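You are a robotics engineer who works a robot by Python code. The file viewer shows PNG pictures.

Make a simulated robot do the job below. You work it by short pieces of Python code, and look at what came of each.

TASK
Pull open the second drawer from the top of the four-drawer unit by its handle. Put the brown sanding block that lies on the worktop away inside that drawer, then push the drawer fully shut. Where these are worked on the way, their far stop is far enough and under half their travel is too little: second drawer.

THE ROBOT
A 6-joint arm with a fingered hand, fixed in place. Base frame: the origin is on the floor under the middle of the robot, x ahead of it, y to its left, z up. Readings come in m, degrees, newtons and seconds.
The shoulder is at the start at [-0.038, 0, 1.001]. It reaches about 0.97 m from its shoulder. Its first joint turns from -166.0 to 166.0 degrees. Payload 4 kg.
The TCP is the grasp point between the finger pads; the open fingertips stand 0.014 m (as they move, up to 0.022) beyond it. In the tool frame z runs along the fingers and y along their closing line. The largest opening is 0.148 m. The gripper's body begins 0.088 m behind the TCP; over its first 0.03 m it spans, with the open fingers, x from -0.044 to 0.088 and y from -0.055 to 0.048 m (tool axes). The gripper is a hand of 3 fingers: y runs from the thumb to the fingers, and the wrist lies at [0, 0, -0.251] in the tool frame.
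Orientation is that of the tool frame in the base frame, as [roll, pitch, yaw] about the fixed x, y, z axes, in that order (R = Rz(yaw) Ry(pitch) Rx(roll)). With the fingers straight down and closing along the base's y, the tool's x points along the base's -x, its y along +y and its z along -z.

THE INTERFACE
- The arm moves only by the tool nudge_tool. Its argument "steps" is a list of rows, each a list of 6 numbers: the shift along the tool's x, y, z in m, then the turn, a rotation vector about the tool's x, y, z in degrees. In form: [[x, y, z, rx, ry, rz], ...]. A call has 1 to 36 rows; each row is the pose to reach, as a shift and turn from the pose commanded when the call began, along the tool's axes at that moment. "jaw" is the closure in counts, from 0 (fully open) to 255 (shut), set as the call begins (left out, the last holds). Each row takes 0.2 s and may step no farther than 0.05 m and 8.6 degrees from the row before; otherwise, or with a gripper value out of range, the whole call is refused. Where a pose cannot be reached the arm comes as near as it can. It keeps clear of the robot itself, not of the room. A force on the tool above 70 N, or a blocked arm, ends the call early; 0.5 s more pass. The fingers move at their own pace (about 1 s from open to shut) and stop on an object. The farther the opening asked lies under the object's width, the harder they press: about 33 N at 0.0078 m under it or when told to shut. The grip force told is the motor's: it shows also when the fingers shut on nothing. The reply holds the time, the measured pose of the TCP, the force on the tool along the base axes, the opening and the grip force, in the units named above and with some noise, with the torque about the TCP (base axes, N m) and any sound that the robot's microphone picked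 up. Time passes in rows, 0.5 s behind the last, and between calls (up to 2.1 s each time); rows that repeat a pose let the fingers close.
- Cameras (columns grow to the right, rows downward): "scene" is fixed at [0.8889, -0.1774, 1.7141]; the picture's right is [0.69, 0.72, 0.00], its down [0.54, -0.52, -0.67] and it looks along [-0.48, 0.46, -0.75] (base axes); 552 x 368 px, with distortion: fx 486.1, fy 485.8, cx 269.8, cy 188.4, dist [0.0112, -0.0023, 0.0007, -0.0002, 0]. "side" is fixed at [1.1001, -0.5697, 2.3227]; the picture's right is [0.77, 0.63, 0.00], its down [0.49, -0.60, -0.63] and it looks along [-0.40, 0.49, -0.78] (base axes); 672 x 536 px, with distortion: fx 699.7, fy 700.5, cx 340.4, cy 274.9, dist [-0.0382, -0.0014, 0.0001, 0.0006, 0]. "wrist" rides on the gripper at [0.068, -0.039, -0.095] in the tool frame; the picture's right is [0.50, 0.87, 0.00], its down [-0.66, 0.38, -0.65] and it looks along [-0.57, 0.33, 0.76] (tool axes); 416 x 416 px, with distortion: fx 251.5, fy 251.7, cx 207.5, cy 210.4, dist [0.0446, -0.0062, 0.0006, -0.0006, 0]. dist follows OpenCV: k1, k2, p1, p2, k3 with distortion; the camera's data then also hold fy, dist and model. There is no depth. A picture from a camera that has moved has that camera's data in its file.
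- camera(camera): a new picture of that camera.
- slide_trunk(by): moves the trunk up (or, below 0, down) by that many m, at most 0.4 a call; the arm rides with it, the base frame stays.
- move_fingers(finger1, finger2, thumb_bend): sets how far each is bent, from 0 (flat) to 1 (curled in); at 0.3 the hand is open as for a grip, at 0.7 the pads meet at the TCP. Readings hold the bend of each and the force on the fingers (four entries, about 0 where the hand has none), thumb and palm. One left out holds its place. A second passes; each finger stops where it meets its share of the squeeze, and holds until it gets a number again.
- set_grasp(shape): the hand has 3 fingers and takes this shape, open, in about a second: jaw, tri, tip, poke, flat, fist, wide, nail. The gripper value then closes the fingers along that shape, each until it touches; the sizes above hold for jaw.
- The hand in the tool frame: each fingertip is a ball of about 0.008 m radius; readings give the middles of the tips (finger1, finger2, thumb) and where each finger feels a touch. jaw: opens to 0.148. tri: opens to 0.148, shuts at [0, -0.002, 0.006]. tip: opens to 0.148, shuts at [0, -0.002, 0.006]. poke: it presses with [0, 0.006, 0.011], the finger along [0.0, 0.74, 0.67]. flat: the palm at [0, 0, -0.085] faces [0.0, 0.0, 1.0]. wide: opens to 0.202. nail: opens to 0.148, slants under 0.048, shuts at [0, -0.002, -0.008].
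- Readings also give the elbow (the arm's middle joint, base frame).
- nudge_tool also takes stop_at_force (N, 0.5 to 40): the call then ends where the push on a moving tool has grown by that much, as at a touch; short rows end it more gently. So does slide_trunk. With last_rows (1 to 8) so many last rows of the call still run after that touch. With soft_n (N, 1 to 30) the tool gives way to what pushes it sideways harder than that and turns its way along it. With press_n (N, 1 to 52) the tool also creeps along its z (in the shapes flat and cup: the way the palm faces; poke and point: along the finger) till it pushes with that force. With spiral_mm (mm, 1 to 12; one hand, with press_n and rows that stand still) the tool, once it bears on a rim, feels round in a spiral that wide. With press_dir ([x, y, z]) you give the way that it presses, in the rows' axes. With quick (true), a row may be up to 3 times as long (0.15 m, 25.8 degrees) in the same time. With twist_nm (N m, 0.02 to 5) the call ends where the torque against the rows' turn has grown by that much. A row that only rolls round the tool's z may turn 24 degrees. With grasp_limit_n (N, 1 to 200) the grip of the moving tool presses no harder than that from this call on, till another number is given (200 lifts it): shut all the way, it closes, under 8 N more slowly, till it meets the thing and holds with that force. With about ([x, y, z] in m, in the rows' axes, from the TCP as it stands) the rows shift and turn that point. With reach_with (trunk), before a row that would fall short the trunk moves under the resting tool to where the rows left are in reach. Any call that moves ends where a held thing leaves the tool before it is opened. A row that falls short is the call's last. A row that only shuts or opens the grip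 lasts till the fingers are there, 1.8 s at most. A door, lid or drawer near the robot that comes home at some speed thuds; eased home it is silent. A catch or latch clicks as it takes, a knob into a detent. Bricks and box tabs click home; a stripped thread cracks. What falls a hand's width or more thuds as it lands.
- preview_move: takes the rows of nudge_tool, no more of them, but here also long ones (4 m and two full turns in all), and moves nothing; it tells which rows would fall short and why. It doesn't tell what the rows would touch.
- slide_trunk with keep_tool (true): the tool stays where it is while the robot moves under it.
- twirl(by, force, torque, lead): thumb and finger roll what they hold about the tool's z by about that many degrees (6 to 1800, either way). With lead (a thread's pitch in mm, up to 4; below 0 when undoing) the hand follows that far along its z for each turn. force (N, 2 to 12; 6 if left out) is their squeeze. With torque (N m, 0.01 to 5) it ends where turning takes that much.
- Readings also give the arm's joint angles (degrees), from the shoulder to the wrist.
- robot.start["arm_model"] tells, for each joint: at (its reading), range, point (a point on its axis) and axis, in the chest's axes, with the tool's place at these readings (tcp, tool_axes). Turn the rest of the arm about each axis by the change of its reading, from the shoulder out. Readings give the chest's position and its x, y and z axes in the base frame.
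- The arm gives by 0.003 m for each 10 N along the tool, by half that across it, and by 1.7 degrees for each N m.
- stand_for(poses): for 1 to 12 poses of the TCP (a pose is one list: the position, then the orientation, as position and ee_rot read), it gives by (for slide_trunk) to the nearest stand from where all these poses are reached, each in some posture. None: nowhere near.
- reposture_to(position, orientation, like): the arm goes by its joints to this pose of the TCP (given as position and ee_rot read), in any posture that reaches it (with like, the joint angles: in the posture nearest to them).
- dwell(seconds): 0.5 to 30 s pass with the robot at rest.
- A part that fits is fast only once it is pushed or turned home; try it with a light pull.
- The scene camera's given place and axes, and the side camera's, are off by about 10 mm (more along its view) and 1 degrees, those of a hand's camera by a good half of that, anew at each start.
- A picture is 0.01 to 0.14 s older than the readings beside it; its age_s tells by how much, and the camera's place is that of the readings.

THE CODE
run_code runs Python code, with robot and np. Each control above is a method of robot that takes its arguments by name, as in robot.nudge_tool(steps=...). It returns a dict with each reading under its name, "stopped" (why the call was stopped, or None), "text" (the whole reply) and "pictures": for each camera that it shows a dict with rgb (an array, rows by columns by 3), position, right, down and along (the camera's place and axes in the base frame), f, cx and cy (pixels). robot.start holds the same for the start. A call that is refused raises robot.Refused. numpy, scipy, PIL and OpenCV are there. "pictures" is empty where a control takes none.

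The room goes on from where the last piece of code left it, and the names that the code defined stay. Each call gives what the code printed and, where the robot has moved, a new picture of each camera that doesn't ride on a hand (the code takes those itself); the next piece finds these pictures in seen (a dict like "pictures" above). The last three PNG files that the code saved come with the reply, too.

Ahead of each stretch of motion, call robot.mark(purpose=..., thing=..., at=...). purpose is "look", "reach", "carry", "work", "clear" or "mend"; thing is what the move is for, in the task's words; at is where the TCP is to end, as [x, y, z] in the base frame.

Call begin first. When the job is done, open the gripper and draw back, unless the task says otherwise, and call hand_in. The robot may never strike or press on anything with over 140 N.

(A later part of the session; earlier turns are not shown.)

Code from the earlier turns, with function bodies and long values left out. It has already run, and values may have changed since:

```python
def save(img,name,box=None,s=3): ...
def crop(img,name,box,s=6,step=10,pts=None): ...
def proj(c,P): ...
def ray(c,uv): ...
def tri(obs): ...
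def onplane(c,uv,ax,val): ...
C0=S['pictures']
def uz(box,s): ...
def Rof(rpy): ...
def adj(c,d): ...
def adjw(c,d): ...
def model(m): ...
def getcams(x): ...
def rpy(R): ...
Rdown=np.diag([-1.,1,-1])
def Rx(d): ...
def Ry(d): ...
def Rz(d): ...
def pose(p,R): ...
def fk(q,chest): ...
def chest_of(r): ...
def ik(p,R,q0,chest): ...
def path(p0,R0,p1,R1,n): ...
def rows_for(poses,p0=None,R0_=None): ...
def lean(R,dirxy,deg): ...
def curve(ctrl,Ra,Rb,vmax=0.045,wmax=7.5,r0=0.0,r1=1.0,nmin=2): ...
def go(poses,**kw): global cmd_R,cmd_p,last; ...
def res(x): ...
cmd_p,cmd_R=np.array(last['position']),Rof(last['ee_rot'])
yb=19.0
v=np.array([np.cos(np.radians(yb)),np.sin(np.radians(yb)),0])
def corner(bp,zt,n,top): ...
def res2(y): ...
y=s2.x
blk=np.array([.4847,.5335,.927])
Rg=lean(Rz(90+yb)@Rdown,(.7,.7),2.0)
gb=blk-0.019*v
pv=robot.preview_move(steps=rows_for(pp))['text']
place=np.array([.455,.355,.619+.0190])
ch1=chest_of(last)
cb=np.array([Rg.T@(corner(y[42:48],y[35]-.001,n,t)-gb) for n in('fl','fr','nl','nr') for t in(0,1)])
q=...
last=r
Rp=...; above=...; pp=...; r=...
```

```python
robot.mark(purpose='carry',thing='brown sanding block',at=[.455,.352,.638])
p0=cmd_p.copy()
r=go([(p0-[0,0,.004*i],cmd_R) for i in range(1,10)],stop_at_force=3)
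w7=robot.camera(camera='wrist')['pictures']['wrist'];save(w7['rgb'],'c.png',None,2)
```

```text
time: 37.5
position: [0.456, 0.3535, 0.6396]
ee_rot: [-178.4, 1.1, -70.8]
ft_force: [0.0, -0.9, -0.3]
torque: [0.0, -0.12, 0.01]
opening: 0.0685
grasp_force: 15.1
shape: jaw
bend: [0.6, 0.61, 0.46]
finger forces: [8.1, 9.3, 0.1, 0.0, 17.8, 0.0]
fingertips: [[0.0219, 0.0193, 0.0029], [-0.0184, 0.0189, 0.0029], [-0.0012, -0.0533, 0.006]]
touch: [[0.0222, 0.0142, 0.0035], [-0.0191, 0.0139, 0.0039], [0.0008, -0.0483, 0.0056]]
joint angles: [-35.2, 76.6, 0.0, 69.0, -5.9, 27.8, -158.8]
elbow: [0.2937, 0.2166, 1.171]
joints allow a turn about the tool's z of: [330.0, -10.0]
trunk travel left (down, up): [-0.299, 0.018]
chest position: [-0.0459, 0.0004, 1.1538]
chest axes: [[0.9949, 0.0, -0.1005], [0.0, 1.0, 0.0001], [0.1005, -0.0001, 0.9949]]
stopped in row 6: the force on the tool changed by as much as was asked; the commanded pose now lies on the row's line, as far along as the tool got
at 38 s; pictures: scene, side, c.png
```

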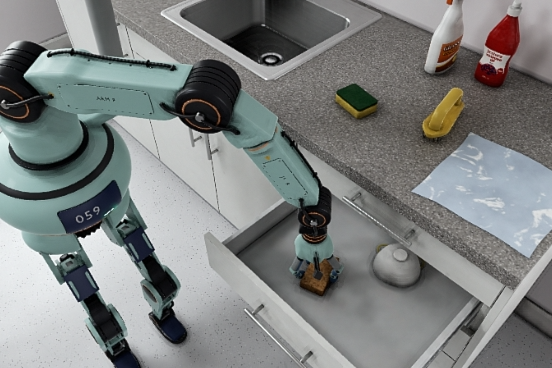

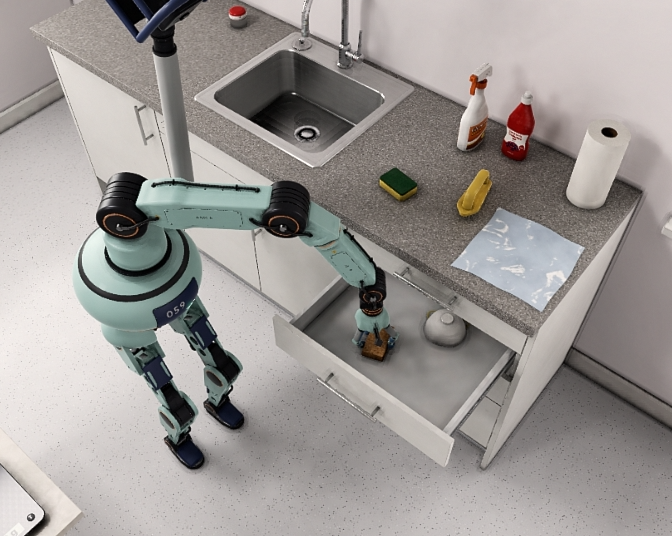

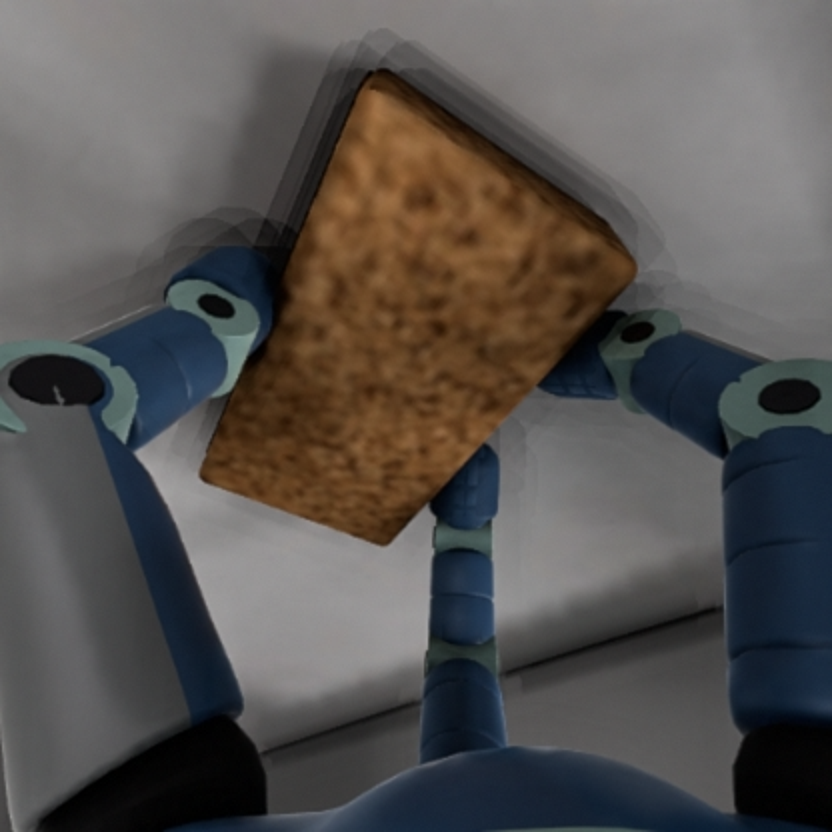

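```python
cmd_p=np.array([.455,.352,.6394]);cmd_R=Rg
Rs=Rx(60)@Rdown
prep=np.array([.526,.128,.671])
ch1=chest_of(last)
def handpts(r):
    P=[]
    for an in(30,150,270):
        d=np.array([np.cos(np.radians(an)),np.sin(np.radians(an)),0])
        for rr,z,rad in[(r,.006,.011),(r+.010,-.012,.013),(r+.012,-.038,.014),(.055,-.065,.014),(.04,-.09,.016)]: P.append(np.r_[d*rr+[0,0,z],rad])
    P+=[np.array(t) for t in[(.075,-.043,-.105,.025),(0,0,-.12,.05),(0,0,-.18,.045),(0,0,-.25,.06)]]
    return np.array(P)
def boxd(P,lo,hi): return np.linalg.norm(np.maximum(0,np.maximum(np.array(lo)-P,P-np.array(hi))),axis=1)
def clear(p,R,dy,r=.062):
    H=handpts(r);W=p+H[:,:3]@R.T
    B={'front':([.229,.516-dy,.587],[.823,.536-dy,.728]),'bar':([.427,.472-dy,.652],[.625,.485-dy,.665]),'top':([0,.475,.872],[.85,1.1,.915]),'bar1':([.427,.472,.794],[.625,.516,.806])}
    return {k:round(float((boxd(W,*b_)-H[:,3]).min()),3) for k,b_ in B.items()}
pp=curve([cmd_p,cmd_p+[0,0,.16],[.47,.30,.88],[.53,.06,.88],[.526,.07,.70],prep],cmd_R,Rs,r0=.2,r1=.9,vmax=.042)
q=np.array(last['joint angles'])
for p,R in pp:
    q,e=ik(p,R,q,ch1);print(p,np.round(q),round(e,4),clear(p,R,.332))
for yy in(.156,.3,.45,.487,.50):
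    p=np.array([.526,yy,.671]);q,e=ik(p,Rs,q,ch1);print(p,np.round(q),round(e,4),clear(p,Rs,.487-yy))
print(robot.preview_move(steps=rows_for(pp+[(np.array([.526,.505,.671]),Rs)]))['text'])
```

```text
[0.455  0.3519 0.6481] [ -35.   75.    0.   71.   -6.   28. -158.] 0.0 {'front': 0.06, 'bar': 0.113, 'top': 0.069, 'bar1': 0.076}
[0.4552 0.3514 0.6655] [ -35.   73.    0.   73.   -6.   28. -158.] 0.0 {'front': 0.06, 'bar': 0.115, 'top': 0.07, 'bar1': 0.074}
[0.4557 0.3496 0.6872] [ -35.   69.    0.   75.   -6.   29. -158.] 0.0 {'front': 0.058, 'bar': 0.117, 'top': 0.073, 'bar1': 0.075}
[0.4566 0.3463 0.7086] [ -35.   66.    0.   78.   -6.   29. -159.] 0.0 {'front': 0.057, 'bar': 0.121, 'top': 0.082, 'bar1': 0.08}
[0.458  0.341  0.7297] [ -35.   63.    0.   80.   -6.   30. -159.] 0.0 {'front': 0.054, 'bar': 0.126, 'top': 0.089, 'bar1': 0.077}
[0.46   0.3335 0.75  ] [ -33.   61.    0.   82.   -1.   32. -162.] 0.0 {'front': 0.054, 'bar': 0.132, 'top': 0.097, 'bar1': 0.077}
[0.4627 0.3233 0.7689] [ -31.   59.    0.   82.    6.   35. -164.] 0.0 {'front': 0.057, 'bar': 0.136, 'top': 0.1, 'bar1': 0.082}
[0.4661 0.3103 0.786 ] [ -28.   57.    0.   83.   13.   38. -166.] 0.0 {'front': 0.059, 'bar': 0.14, 'top': 0.101, 'bar1': 0.092}
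[0.4702 0.2947 0.8006] [ -24.   56.    0.   83.   19.   41. -168.] 0.0 {'front': 0.062, 'bar': 0.143, 'top': 0.111, 'bar1': 0.107}
[0.4748 0.2769 0.8122] [ -21.   55.    0.   84.   24.   44. -169.] 0.0 {'front': 0.067, 'bar': 0.146, 'top': 0.127, 'bar1': 0.127}
[0.4799 0.2575 0.8205] [ -17.   54.    0.   84.   29.   47. -169.] 0.0 {'front': 0.07, 'bar': 0.147, 'top': 0.144, 'bar1': 0.149}
[0.4851 0.237  0.8255] [ -14.   54.    0.   84.   33.   50. -169.] 0.0 {'front': 0.061, 'bar': 0.138, 'top': 0.165, 'bar1': 0.17}
[0.4906 0.216  0.8272] [ -10.   55.    0.   83.   36.   53. -169.] 0.0 {'front': 0.056, 'bar': 0.126, 'top': 0.188, 'bar1': 0.192}
[0.496  0.1951 0.8255] [  -6.   57.    0.   83.   40.   56. -168.] 0.0 {'front': 0.052, 'bar': 0.115, 'top': 0.211, 'bar1': 0.214}
[0.5014 0.1746 0.8205] [  -3.   58.    0.   81.   43.   58. -167.] 0.0 {'front': 0.053, 'bar': 0.105, 'top': 0.236, 'bar1': 0.236}
[0.5065 0.1552 0.8122] [   0.   61.    0.   80.   46.   61. -166.] 0.0 {'front': 0.059, 'bar': 0.094, 'top': 0.26, 'bar1': 0.257}
[0.5113 0.1375 0.8006] [   3.   64.    0.   78.   50.   63. -164.] 0.0 {'front': 0.069, 'bar': 0.084, 'top': 0.283, 'bar1': 0.278}
[0.5157 0.1222 0.7858] [   6.   67.    0.   76.   53.   65. -163.] 0.0 {'front': 0.078, 'bar': 0.075, 'top': 0.305, 'bar1': 0.297}
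[0.5194 0.1103 0.768 ] [   8.   71.    0.   74.   56.   67. -160.] 0.0 {'front': 0.067, 'bar': 0.067, 'top': 0.325, 'bar1': 0.314}
[0.5223 0.1026 0.7479] [  10.   74.    0.   72.   60.   68. -158.] 0.0 {'front': 0.058, 'bar': 0.061, 'top': 0.344, 'bar1': 0.328}
[0.5244 0.1    0.7265] [  11.   78.    0.   70.   64.   68. -156.] 0.0 {'front': 0.053, 'bar': 0.057, 'top': 0.359, 'bar1': 0.338}
[0.5256 0.1029 0.7051] [  11.   82.    0.   68.   68.   68. -154.] 0.0 {'front': 0.049, 'bar': 0.052, 'top': 0.368, 'bar1': 0.343}
[0.526  0.112  0.6854] [  10.   85.    0.   65.   68.   68. -154.] 0.0 {'front': 0.04, 'bar': 0.034, 'top': 0.368, 'bar1': 0.339}
[0.526  0.1219 0.6749] [   9.   86.    0.   63.   69.   67. -154.] 0.0 {'front': 0.03, 'bar': 0.023, 'top': 0.364, 'bar1': 0.332}
[0.526 0.128 0.671] [   9.   87.    0.   63.   70.   67. -154.] 0.0 {'front': 0.024, 'bar': 0.019, 'top': 0.36, 'bar1': 0.327}
[0.526 0.156 0.671] [   6.   87.    0.   64.   72.   66. -154.] 0.0 {'front': -0.003, 'bar': 0.026, 'top': 0.336, 'bar1': 0.301}
[0.526 0.3   0.671] [  -8.   87.    0.   63.   83.   59. -152.] 0.0 {'front': -0.003, 'bar': 0.026, 'top': 0.221, 'bar1': 0.17}
[0.526 0.45  0.671] [ -22.   92.    0.   48.   88.   52. -140.] 0.0 {'front': -0.003, 'bar': 0.026, 'top': 0.141, 'bar1': 0.067}
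[0.526 0.487 0.671] [ -25.   96.    0.   41.   87.   50. -134.] 0.0 {'front': -0.003, 'bar': 0.026, 'top': 0.118, 'bar1': 0.058}
[0.526 0.5   0.671] [ -26.   97.    0.   37.   86.   49. -131.] 0.0 {'front': -0.003, 'bar': 0.026, 'top': 0.112, 'bar1': 0.049}
every row is in reach
fingertips at the last pose, as now bent (base frame): [[0.505, 0.518, 0.687], [0.546, 0.518, 0.686], [0.527, 0.484, 0.623]]
at 38 s; pictures: scene, side
```

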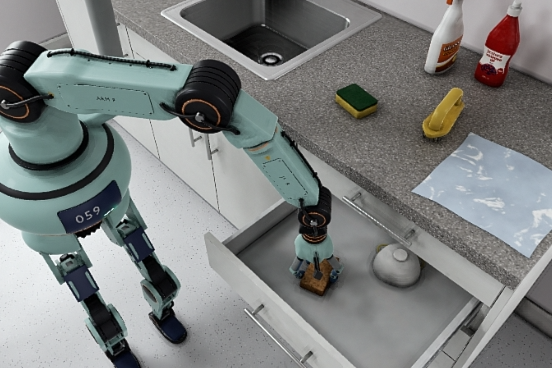

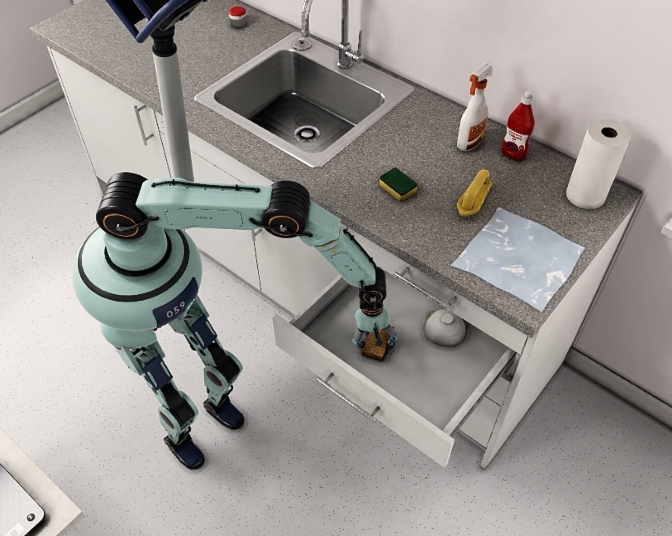

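```python
N=len(pp)
pp2=[(p,R@Rz(5*np.sin(np.pi*np.clip((i-3)/(N-7),0,1))**2)) for i,(p,R) in enumerate(pp)]
q=np.array(last['joint angles']);j7=[]
for p,R in pp2:
    q,e=ik(p,R,q,ch1);j7.append(q[6])
print(min(j7),min(min(clear(p,R,.332).values()) for p,R in pp2))
robot.mark(purpose='clear',thing='brown sanding block',at=[float(t) for t in cmd_p])
r=go([(cmd_p,cmd_R)],jaw=66)
if r['stopped'] is None and r['opening']>.1:
    robot.mark(purpose='reach',thing='second drawer',at=[float(t) for t in prep])
    r=go(pp2)
    w8=robot.camera(camera='wrist')['pictures']['wrist'];save(w8['rgb'],'c.png',None,2)
```

```text
-164.9747233177643 0.019
time: 38.7
position: [0.4558, 0.3533, 0.6395]
ee_rot: [-178.5, 1.1, -70.8]
ft_force: [-0.1, 0.5, -0.5]
mean force: [-0.07, 0.0, 0.29]
torque: [0.01, 0.03, -0.01]
opening: 0.1102
grasp_force: 0.1
shape: jaw
bend: [0.4, 0.4, 0.4]
finger forces: [0.1, 0.0, 0.0, 0.0, 0.1, 0.1]
fingertips: [[0.055, 0.0315, 0.0053], [-0.0543, 0.0316, 0.0067], [0.0002, -0.0635, 0.0064]]
joint angles: [-35.2, 76.6, 0.0, 69.0, -5.9, 27.9, -158.9]
elbow: [0.293, 0.2155, 1.1701]
joints allow a turn about the tool's z of: [330.0, -10.0]
trunk travel left (down, up): [-0.299, 0.018]
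chest position: [-0.0457, 0.0005, 1.1539]
chest axes: [[0.9949, 0.0, -0.1006], [0.0, 1.0, 0.0], [0.1006, 0.0, 0.9949]]
time: 44.0
position: [0.5284, 0.1285, 0.6698]
ee_rot: [119.9, -0.2, -179.9]
ft_force: [-0.5, -0.2, 0.3]
torque: [0.01, 0.0, 0.0]
opening: 0.1102
grasp_force: 0.1
shape: jaw
bend: [0.4, 0.4, 0.4]
finger forces: [0.0, 0.0, 0.0, 0.1, 0.0, 0.0]
fingertips: [[0.055, 0.0315, 0.0053], [-0.0543, 0.0316, 0.0067], [0.0002, -0.0635, 0.0064]]
joint angles: [8.7, 87.4, 0.0, 61.9, 69.3, 67.4, -153.1]
elbow: [0.3521, -0.0559, 1.094]
joints allow a turn about the tool's z of: [320.0, -20.0]
trunk travel left (down, up): [-0.299, 0.018]
chest position: [-0.0456, 0.0007, 1.1539]
chest axes: [[0.9949, -0.0001, -0.1006], [0.0001, 1.0, -0.0002], [0.1006, 0.0002, 0.9949]]
at 44 s; pictures: scene, side, c.png
```

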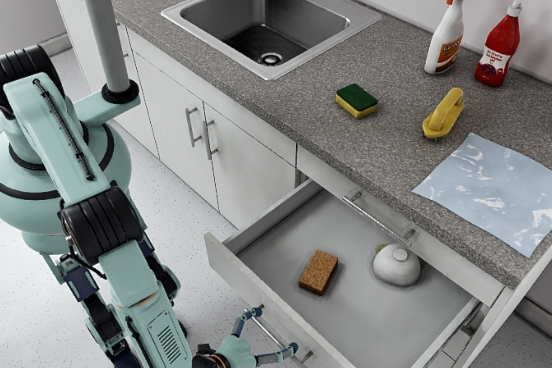

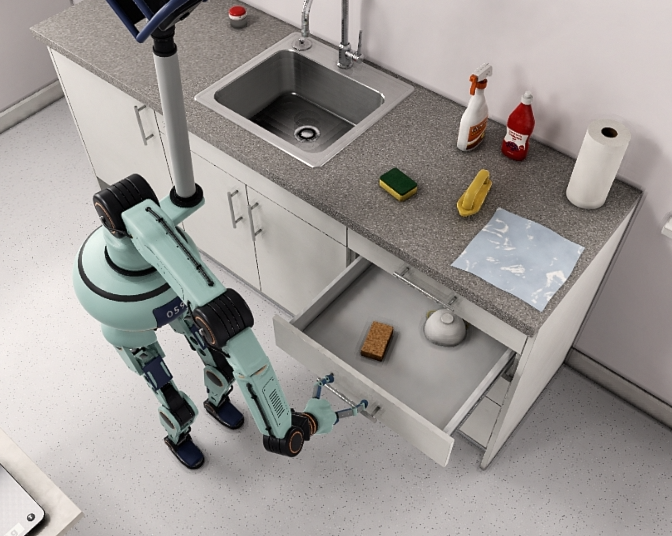

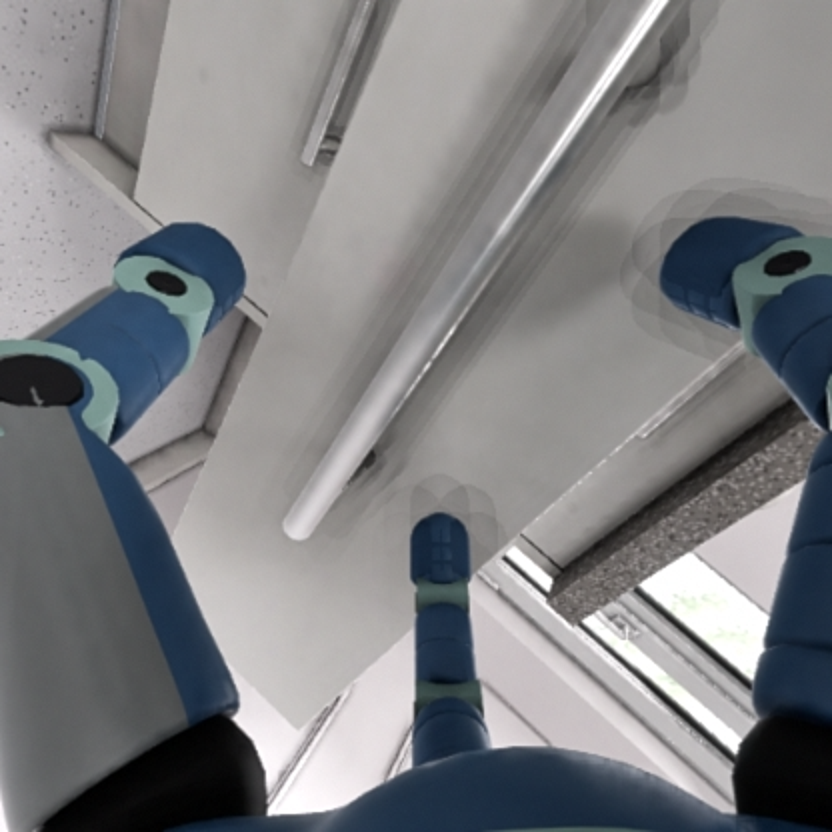

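```python
st=[.006,.008,.008,.008,.011,.015]+[.018]*14+[.014,.009,.005]
ys=cmd_p[1]+np.cumsum(st);print(ys[-1])
pp=[(np.array([.526,yy,.671]),Rs) for yy in ys]
robot.mark(purpose='work',thing='second drawer',at=[.526,.487,.671])
r=go(pp)
w9=robot.camera(camera='wrist')['pictures']['wrist'];save(w9['rgb'],'c.png',None,2)
```

```text
0.464
time: 49.1
position: [0.5272, 0.4617, 0.6728]
ee_rot: [119.8, -0.3, 180.0]
ft_force: [-0.5, -3.1, 0.4]
torque: [0.1, -0.01, -0.01]
opening: 0.1093
grasp_force: 0.1
shape: jaw
bend: [0.4, 0.4, 0.4]
finger forces: [1.2, 2.0, 0.1, 0.0, 0.1, 0.0]
fingertips: [[0.0554, 0.0308, 0.0065], [-0.054, 0.0318, 0.0052], [0.0002, -0.0635, 0.0064]]
touch: [[0.0545, 0.0363, 0.0155], [-0.0551, 0.0388, 0.0134], -]
joint angles: [-23.0, 93.7, 0.0, 45.3, 87.5, 51.3, -137.5]
elbow: [0.3181, 0.1465, 1.0537]
joints allow a turn about the tool's z of: [310.0, -30.0]
trunk travel left (down, up): [-0.299, 0.018]
chest position: [-0.0458, 0.0002, 1.1539]
chest axes: [[0.9949, 0.0001, -0.1004], [0.0, 1.0, 0.0003], [0.1004, -0.0003, 0.9949]]
at 49 s; pictures: scene, side, c.png
```

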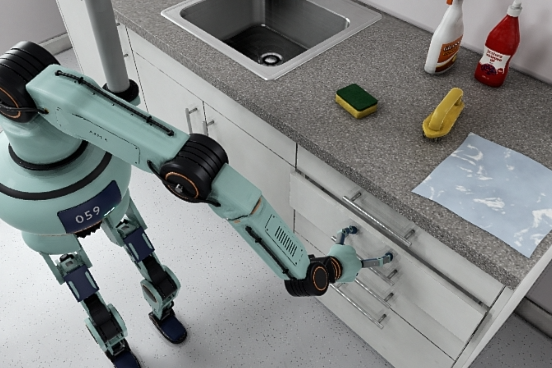

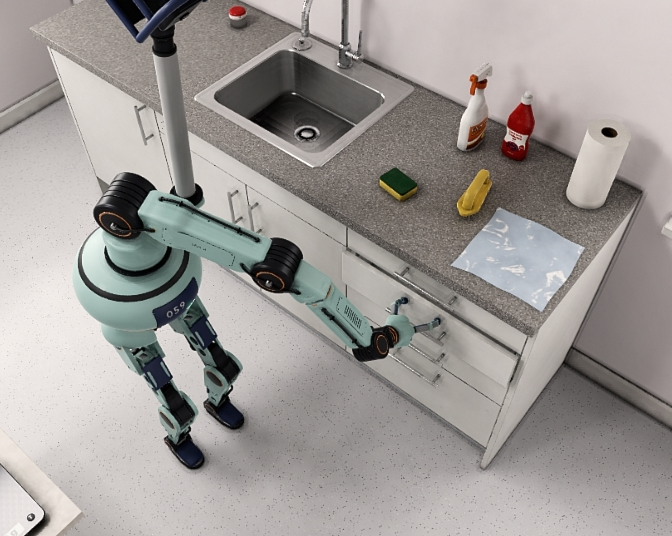

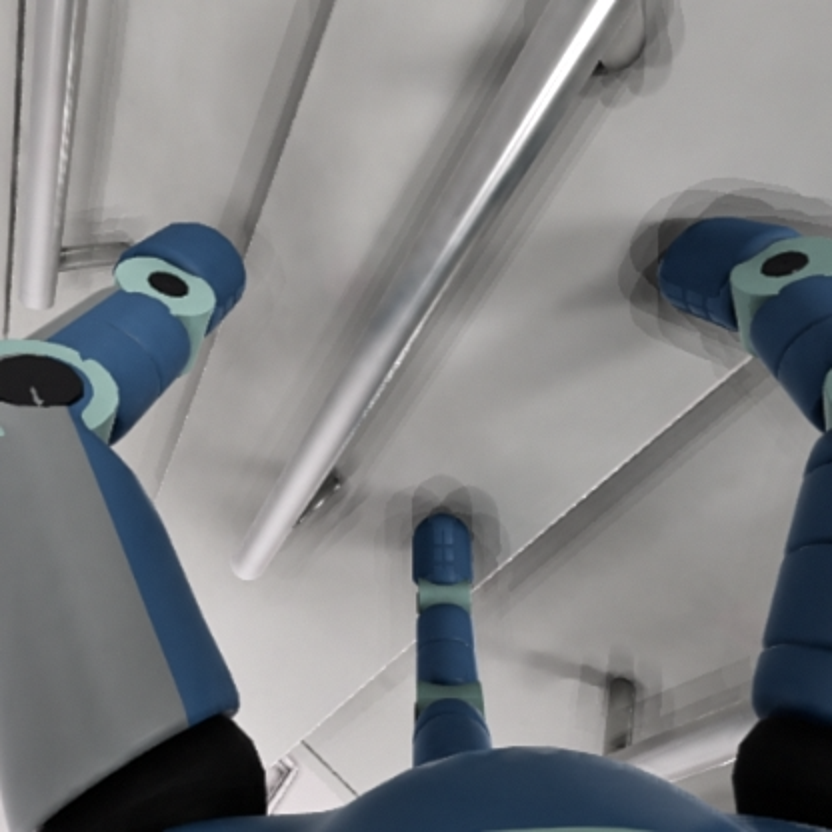

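```python
robot.mark(purpose='work',thing='second drawer',at=[.526,.486,.671])
p0=cmd_p.copy()
r=go([(p0+[0,.0035*i,0],Rs) for i in range(1,11)],stop_at_force=10)
w10=robot.camera(camera='wrist')['pictures']['wrist']
M=model(y[18:42])
crop(w10['rgb'],'c.png',(0,0,416,416),2.5,step=20,pts=proj(adjw(w10,y[12:18]),np.array(list(M.values()))))
im=np.concatenate([C0['side']['rgb'][225:420,335:535],seen['side']['rgb'][225:420,335:535]],1);save(im,'b.png',None,4)
```

```text
time: 51.5
position: [0.5282, 0.4866, 0.6725]
ee_rot: [119.8, -0.3, -179.9]
ft_force: [0.0, -4.0, 0.9]
torque: [0.12, 0.04, 0.1]
opening: 0.1094
grasp_force: 0.0
shape: jaw
bend: [0.41, 0.4, 0.41]
finger forces: [3.1, 0.9, 0.1, 0.0, 0.0, 0.0]
fingertips: [[0.0545, 0.0313, 0.0051], [-0.0556, 0.031, 0.0061], [0.0002, -0.0635, 0.0064]]
touch: [[0.0539, 0.0369, 0.015], [-0.0552, 0.0366, 0.0152], -]
joint angles: [-25.0, 96.2, 0.0, 39.4, 86.0, 50.2, -133.0]
elbow: [0.3099, 0.1582, 1.0401]
joints allow a turn about the tool's z of: [300.0, -40.0]
trunk travel left (down, up): [-0.299, 0.018]
chest position: [-0.0452, -0.0012, 1.1554]
chest axes: [[0.9949, 0.0, -0.1006], [0.0, 1.0, 0.0004], [0.1006, -0.0004, 0.9949]]
heard: click
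stopped in row 9: the force on the tool changed by as much as was asked; the commanded pose now lies on the row's line, as far along as the tool got
at 51 s; pictures: scene, side, c.png, b.png
```

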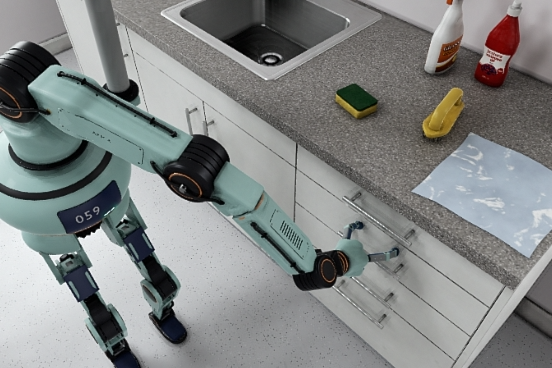

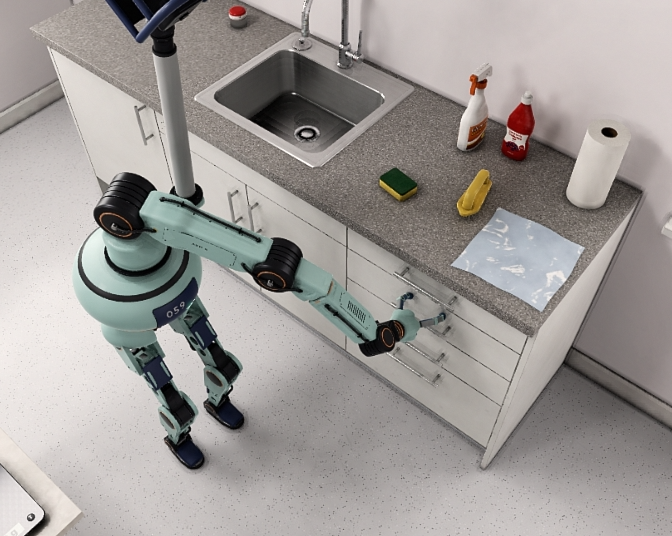

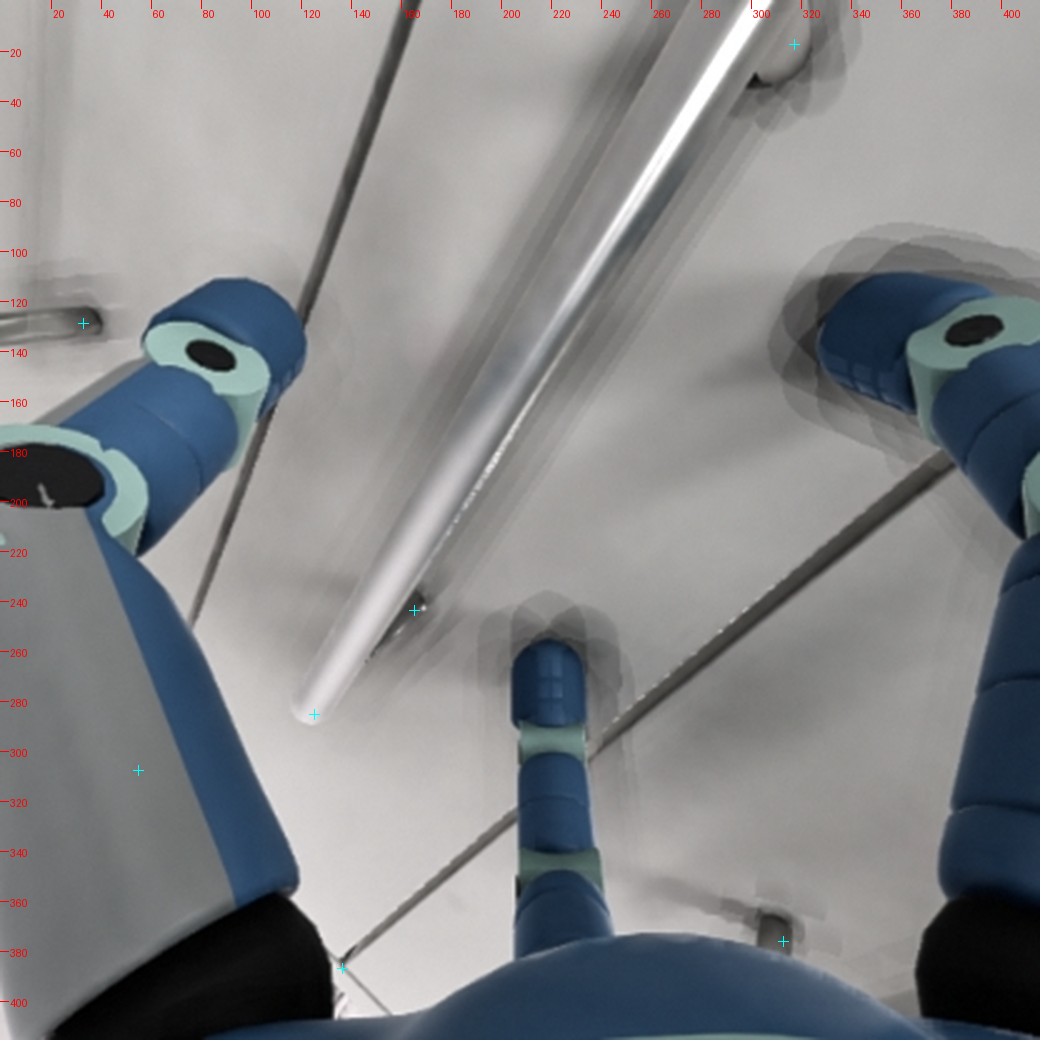

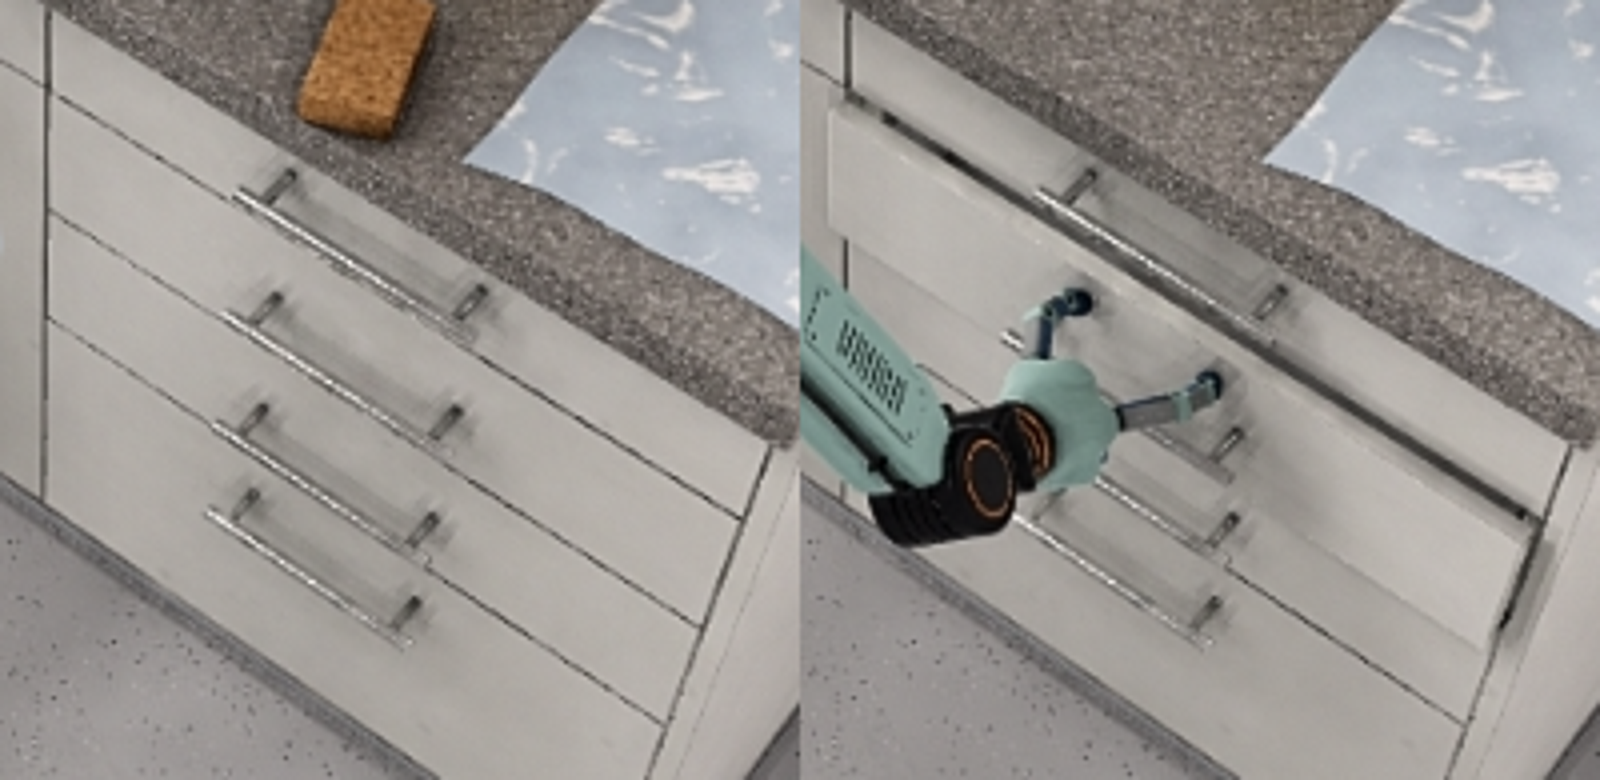

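```python
cmd_R=Rs
p0=cmd_p.copy();end=p0+[0,-.17,.05]
robot.mark(purpose='clear',thing='second drawer',at=[float(t) for t in end])
r=go([(p0+[0,-.012,0],Rs),(p0+[0,-.035,.002],Rs),(p0+[0,-.06,.008],Rs)])
r=go(curve([cmd_p,end],Rs,Rs,vmax=.04),jaw=0)
sd_=robot.camera(camera='side')['pictures']['side'];sc_=robot.camera(camera='scene')['pictures']['scene']
save(np.concatenate([C0['side']['rgb'][225:420,335:535],sd_['rgb'][225:420,335:535]],1),'b.png',None,4)
save(np.concatenate([C0['scene']['rgb'][60:368,280:552],sc_['rgb'][60:368,280:552]],1),'a.png',None,3)
w11=robot.camera(camera='wrist')['pictures']['wrist']
crop(w11['rgb'],'c.png',(0,0,416,416),2.5,step=20,pts=proj(adjw(w11,y[12:18]),np.array(list(M.values()))))
```

```text
time: 52.5
position: [0.5274, 0.4274, 0.6783]
ee_rot: [119.9, -0.1, 179.9]
ft_force: [0.1, -0.2, 0.1]
torque: [-0.03, 0.02, 0.01]
opening: 0.1099
grasp_force: 0.1
shape: jaw
bend: [0.4, 0.4, 0.4]
finger forces: [0.0, 0.2, 0.0, 0.0, 0.0, 0.0]
fingertips: [[0.054, 0.0318, 0.006], [-0.054, 0.0321, 0.0065], [0.0002, -0.0635, 0.0064]]
joint angles: [-20.1, 90.0, 0.0, 52.9, 88.3, 52.8, -142.7]
elbow: [0.3307, 0.1281, 1.077]
joints allow a turn about the tool's z of: [310.0, -30.0]
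trunk travel left (down, up): [-0.299, 0.018]
chest position: [-0.0452, -0.0008, 1.1555]
chest axes: [[0.9949, 0.0001, -0.1006], [-0.0001, 1.0, 0.0001], [0.1006, -0.0001, 0.9949]]
time: 54.1
position: [0.5289, 0.3189, 0.7212]
ee_rot: [120.0, -0.2, 180.0]
ft_force: [0.6, 1.2, -0.1]
torque: [0.0, -0.05, 0.01]
opening: 0.1474
grasp_force: 0.1
shape: jaw
bend: [0.3, 0.3, 0.3]
finger forces: [0.0, 0.0, 0.0, 0.1, 0.0, 0.0]
fingertips: [[0.0717, 0.0405, 0.006], [-0.072, 0.0409, 0.0063], [0.0007, -0.0823, 0.0062]]
joint angles: [-10.1, 79.3, 0.0, 70.7, 84.9, 58.0, -151.5]
elbow: [0.3554, 0.0648, 1.1462]
joints allow a turn about the tool's z of: [320.0, -20.0]
trunk travel left (down, up): [-0.299, 0.018]
chest position: [-0.0452, -0.0007, 1.1554]
chest axes: [[0.9949, 0.0, -0.1006], [0.0, 1.0, 0.0], [0.1006, 0.0, 0.9949]]
at 54 s; pictures: scene, side, b.png, a.png, c.png
```

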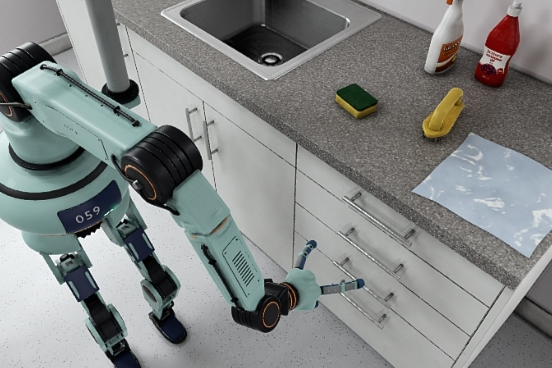

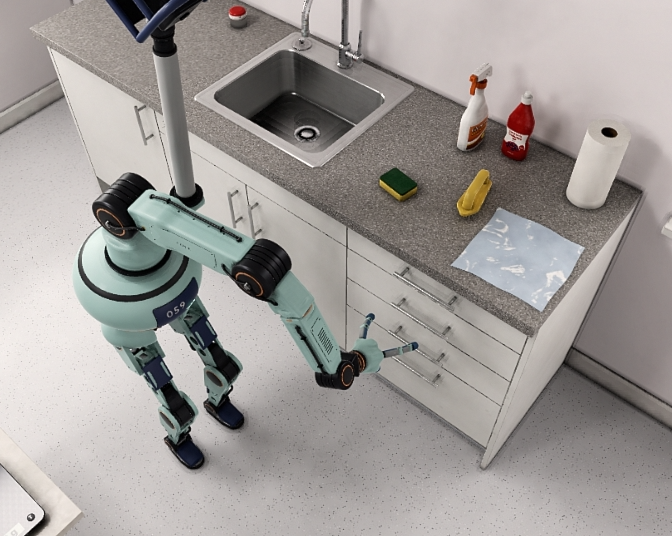

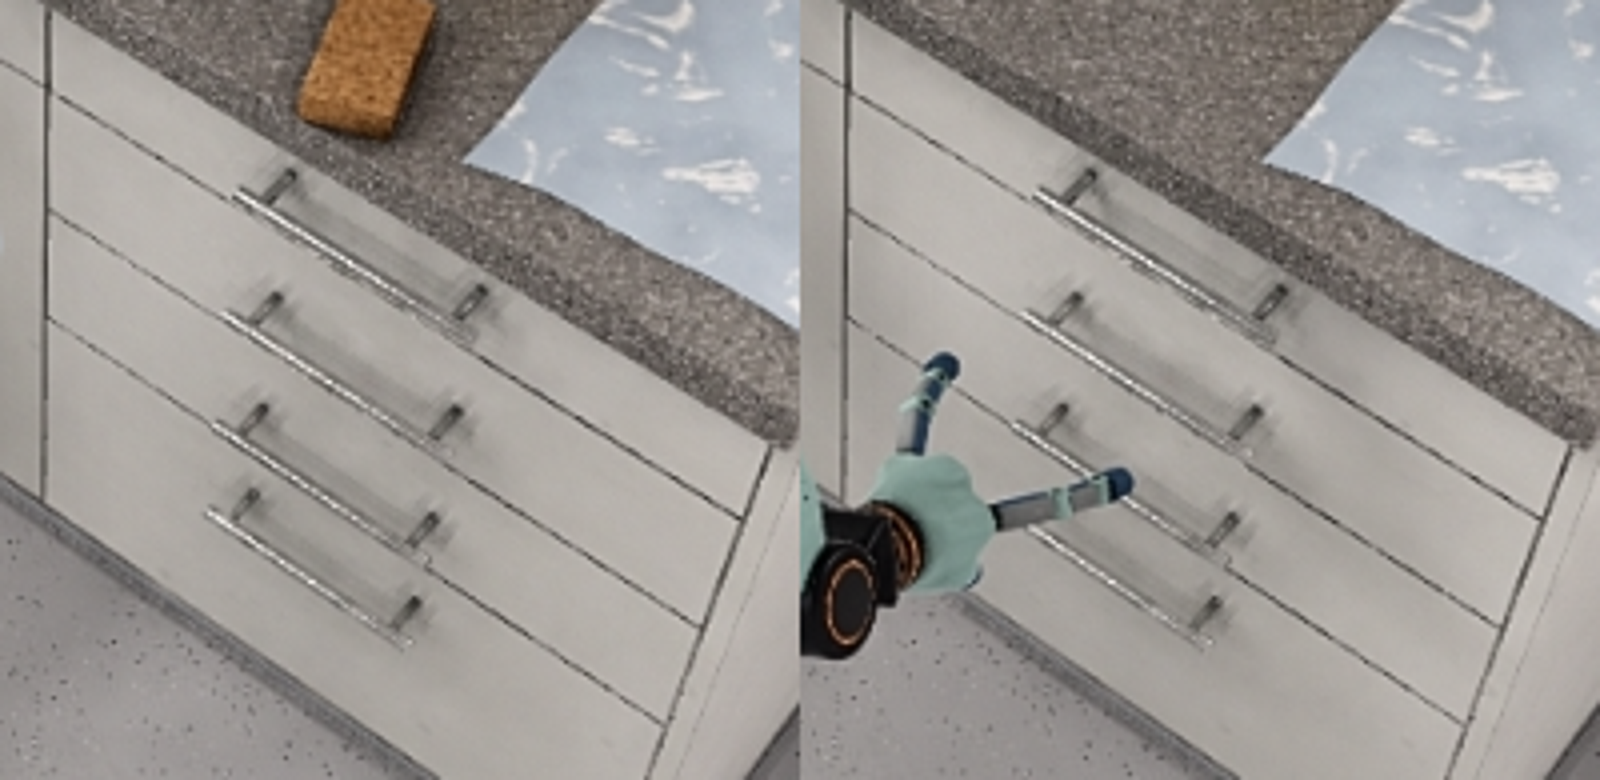

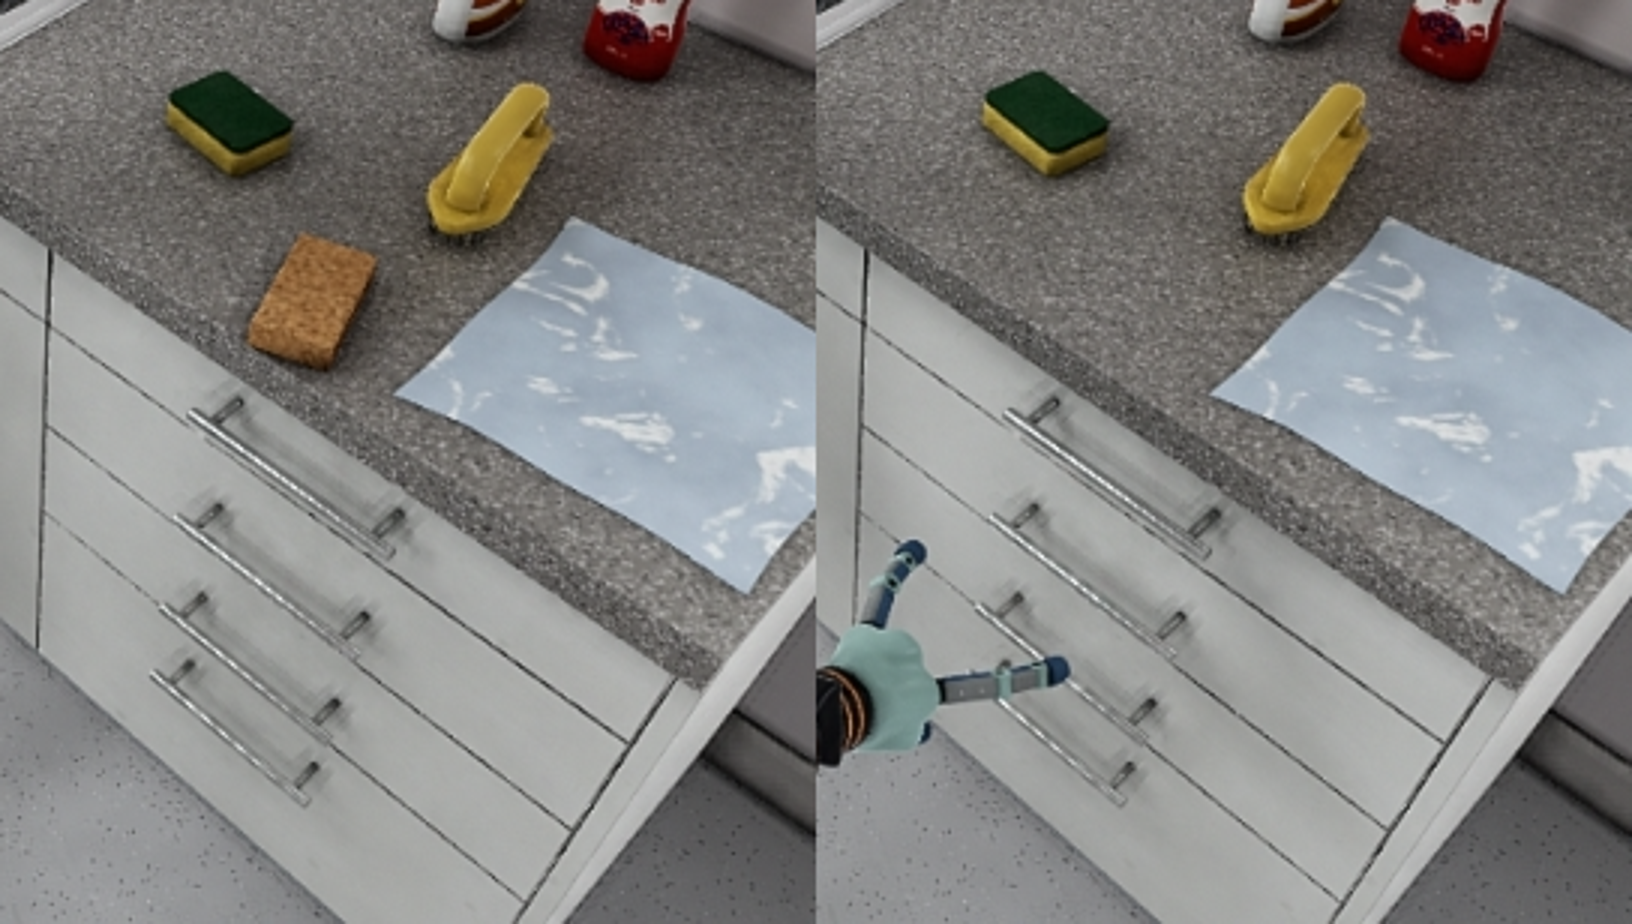

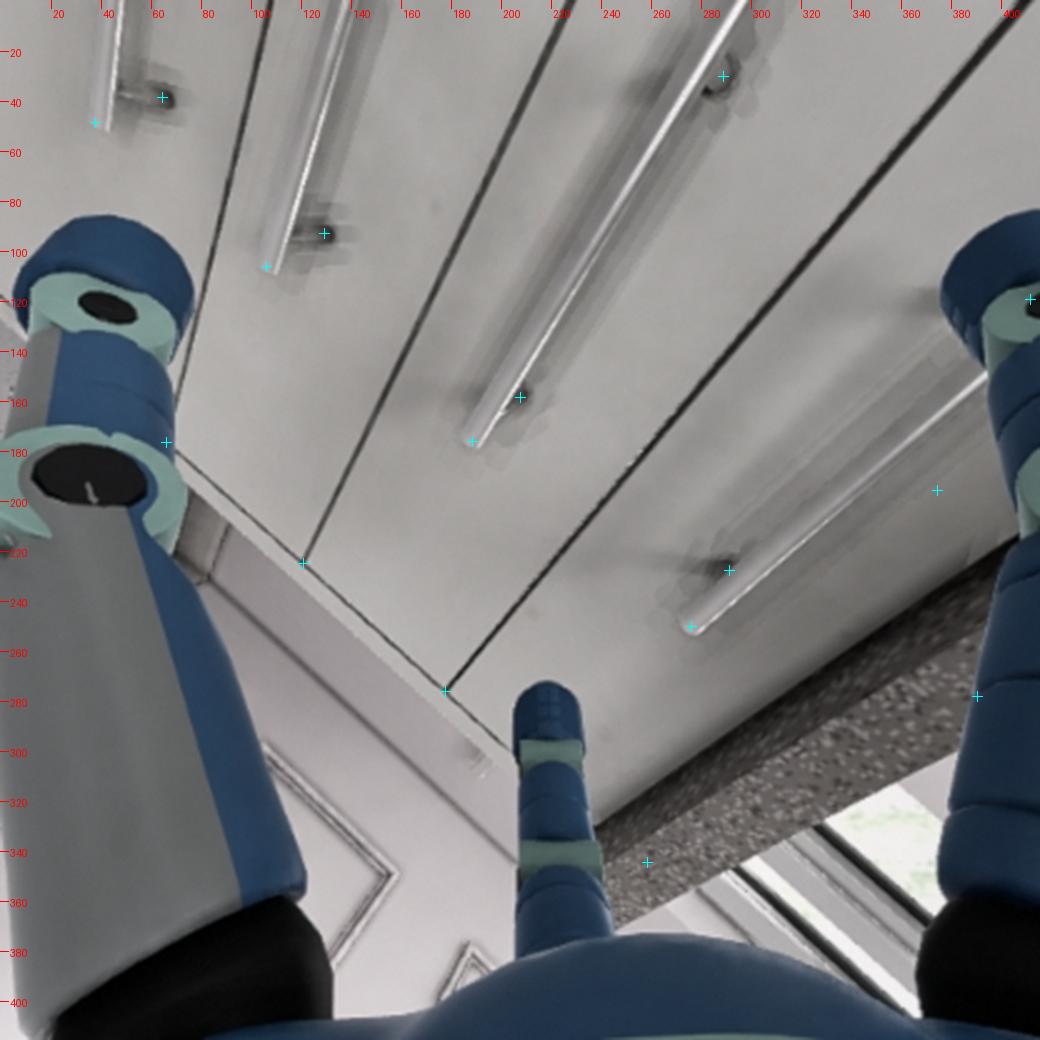

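Request:
hand_in()

```text
Handed in.
```

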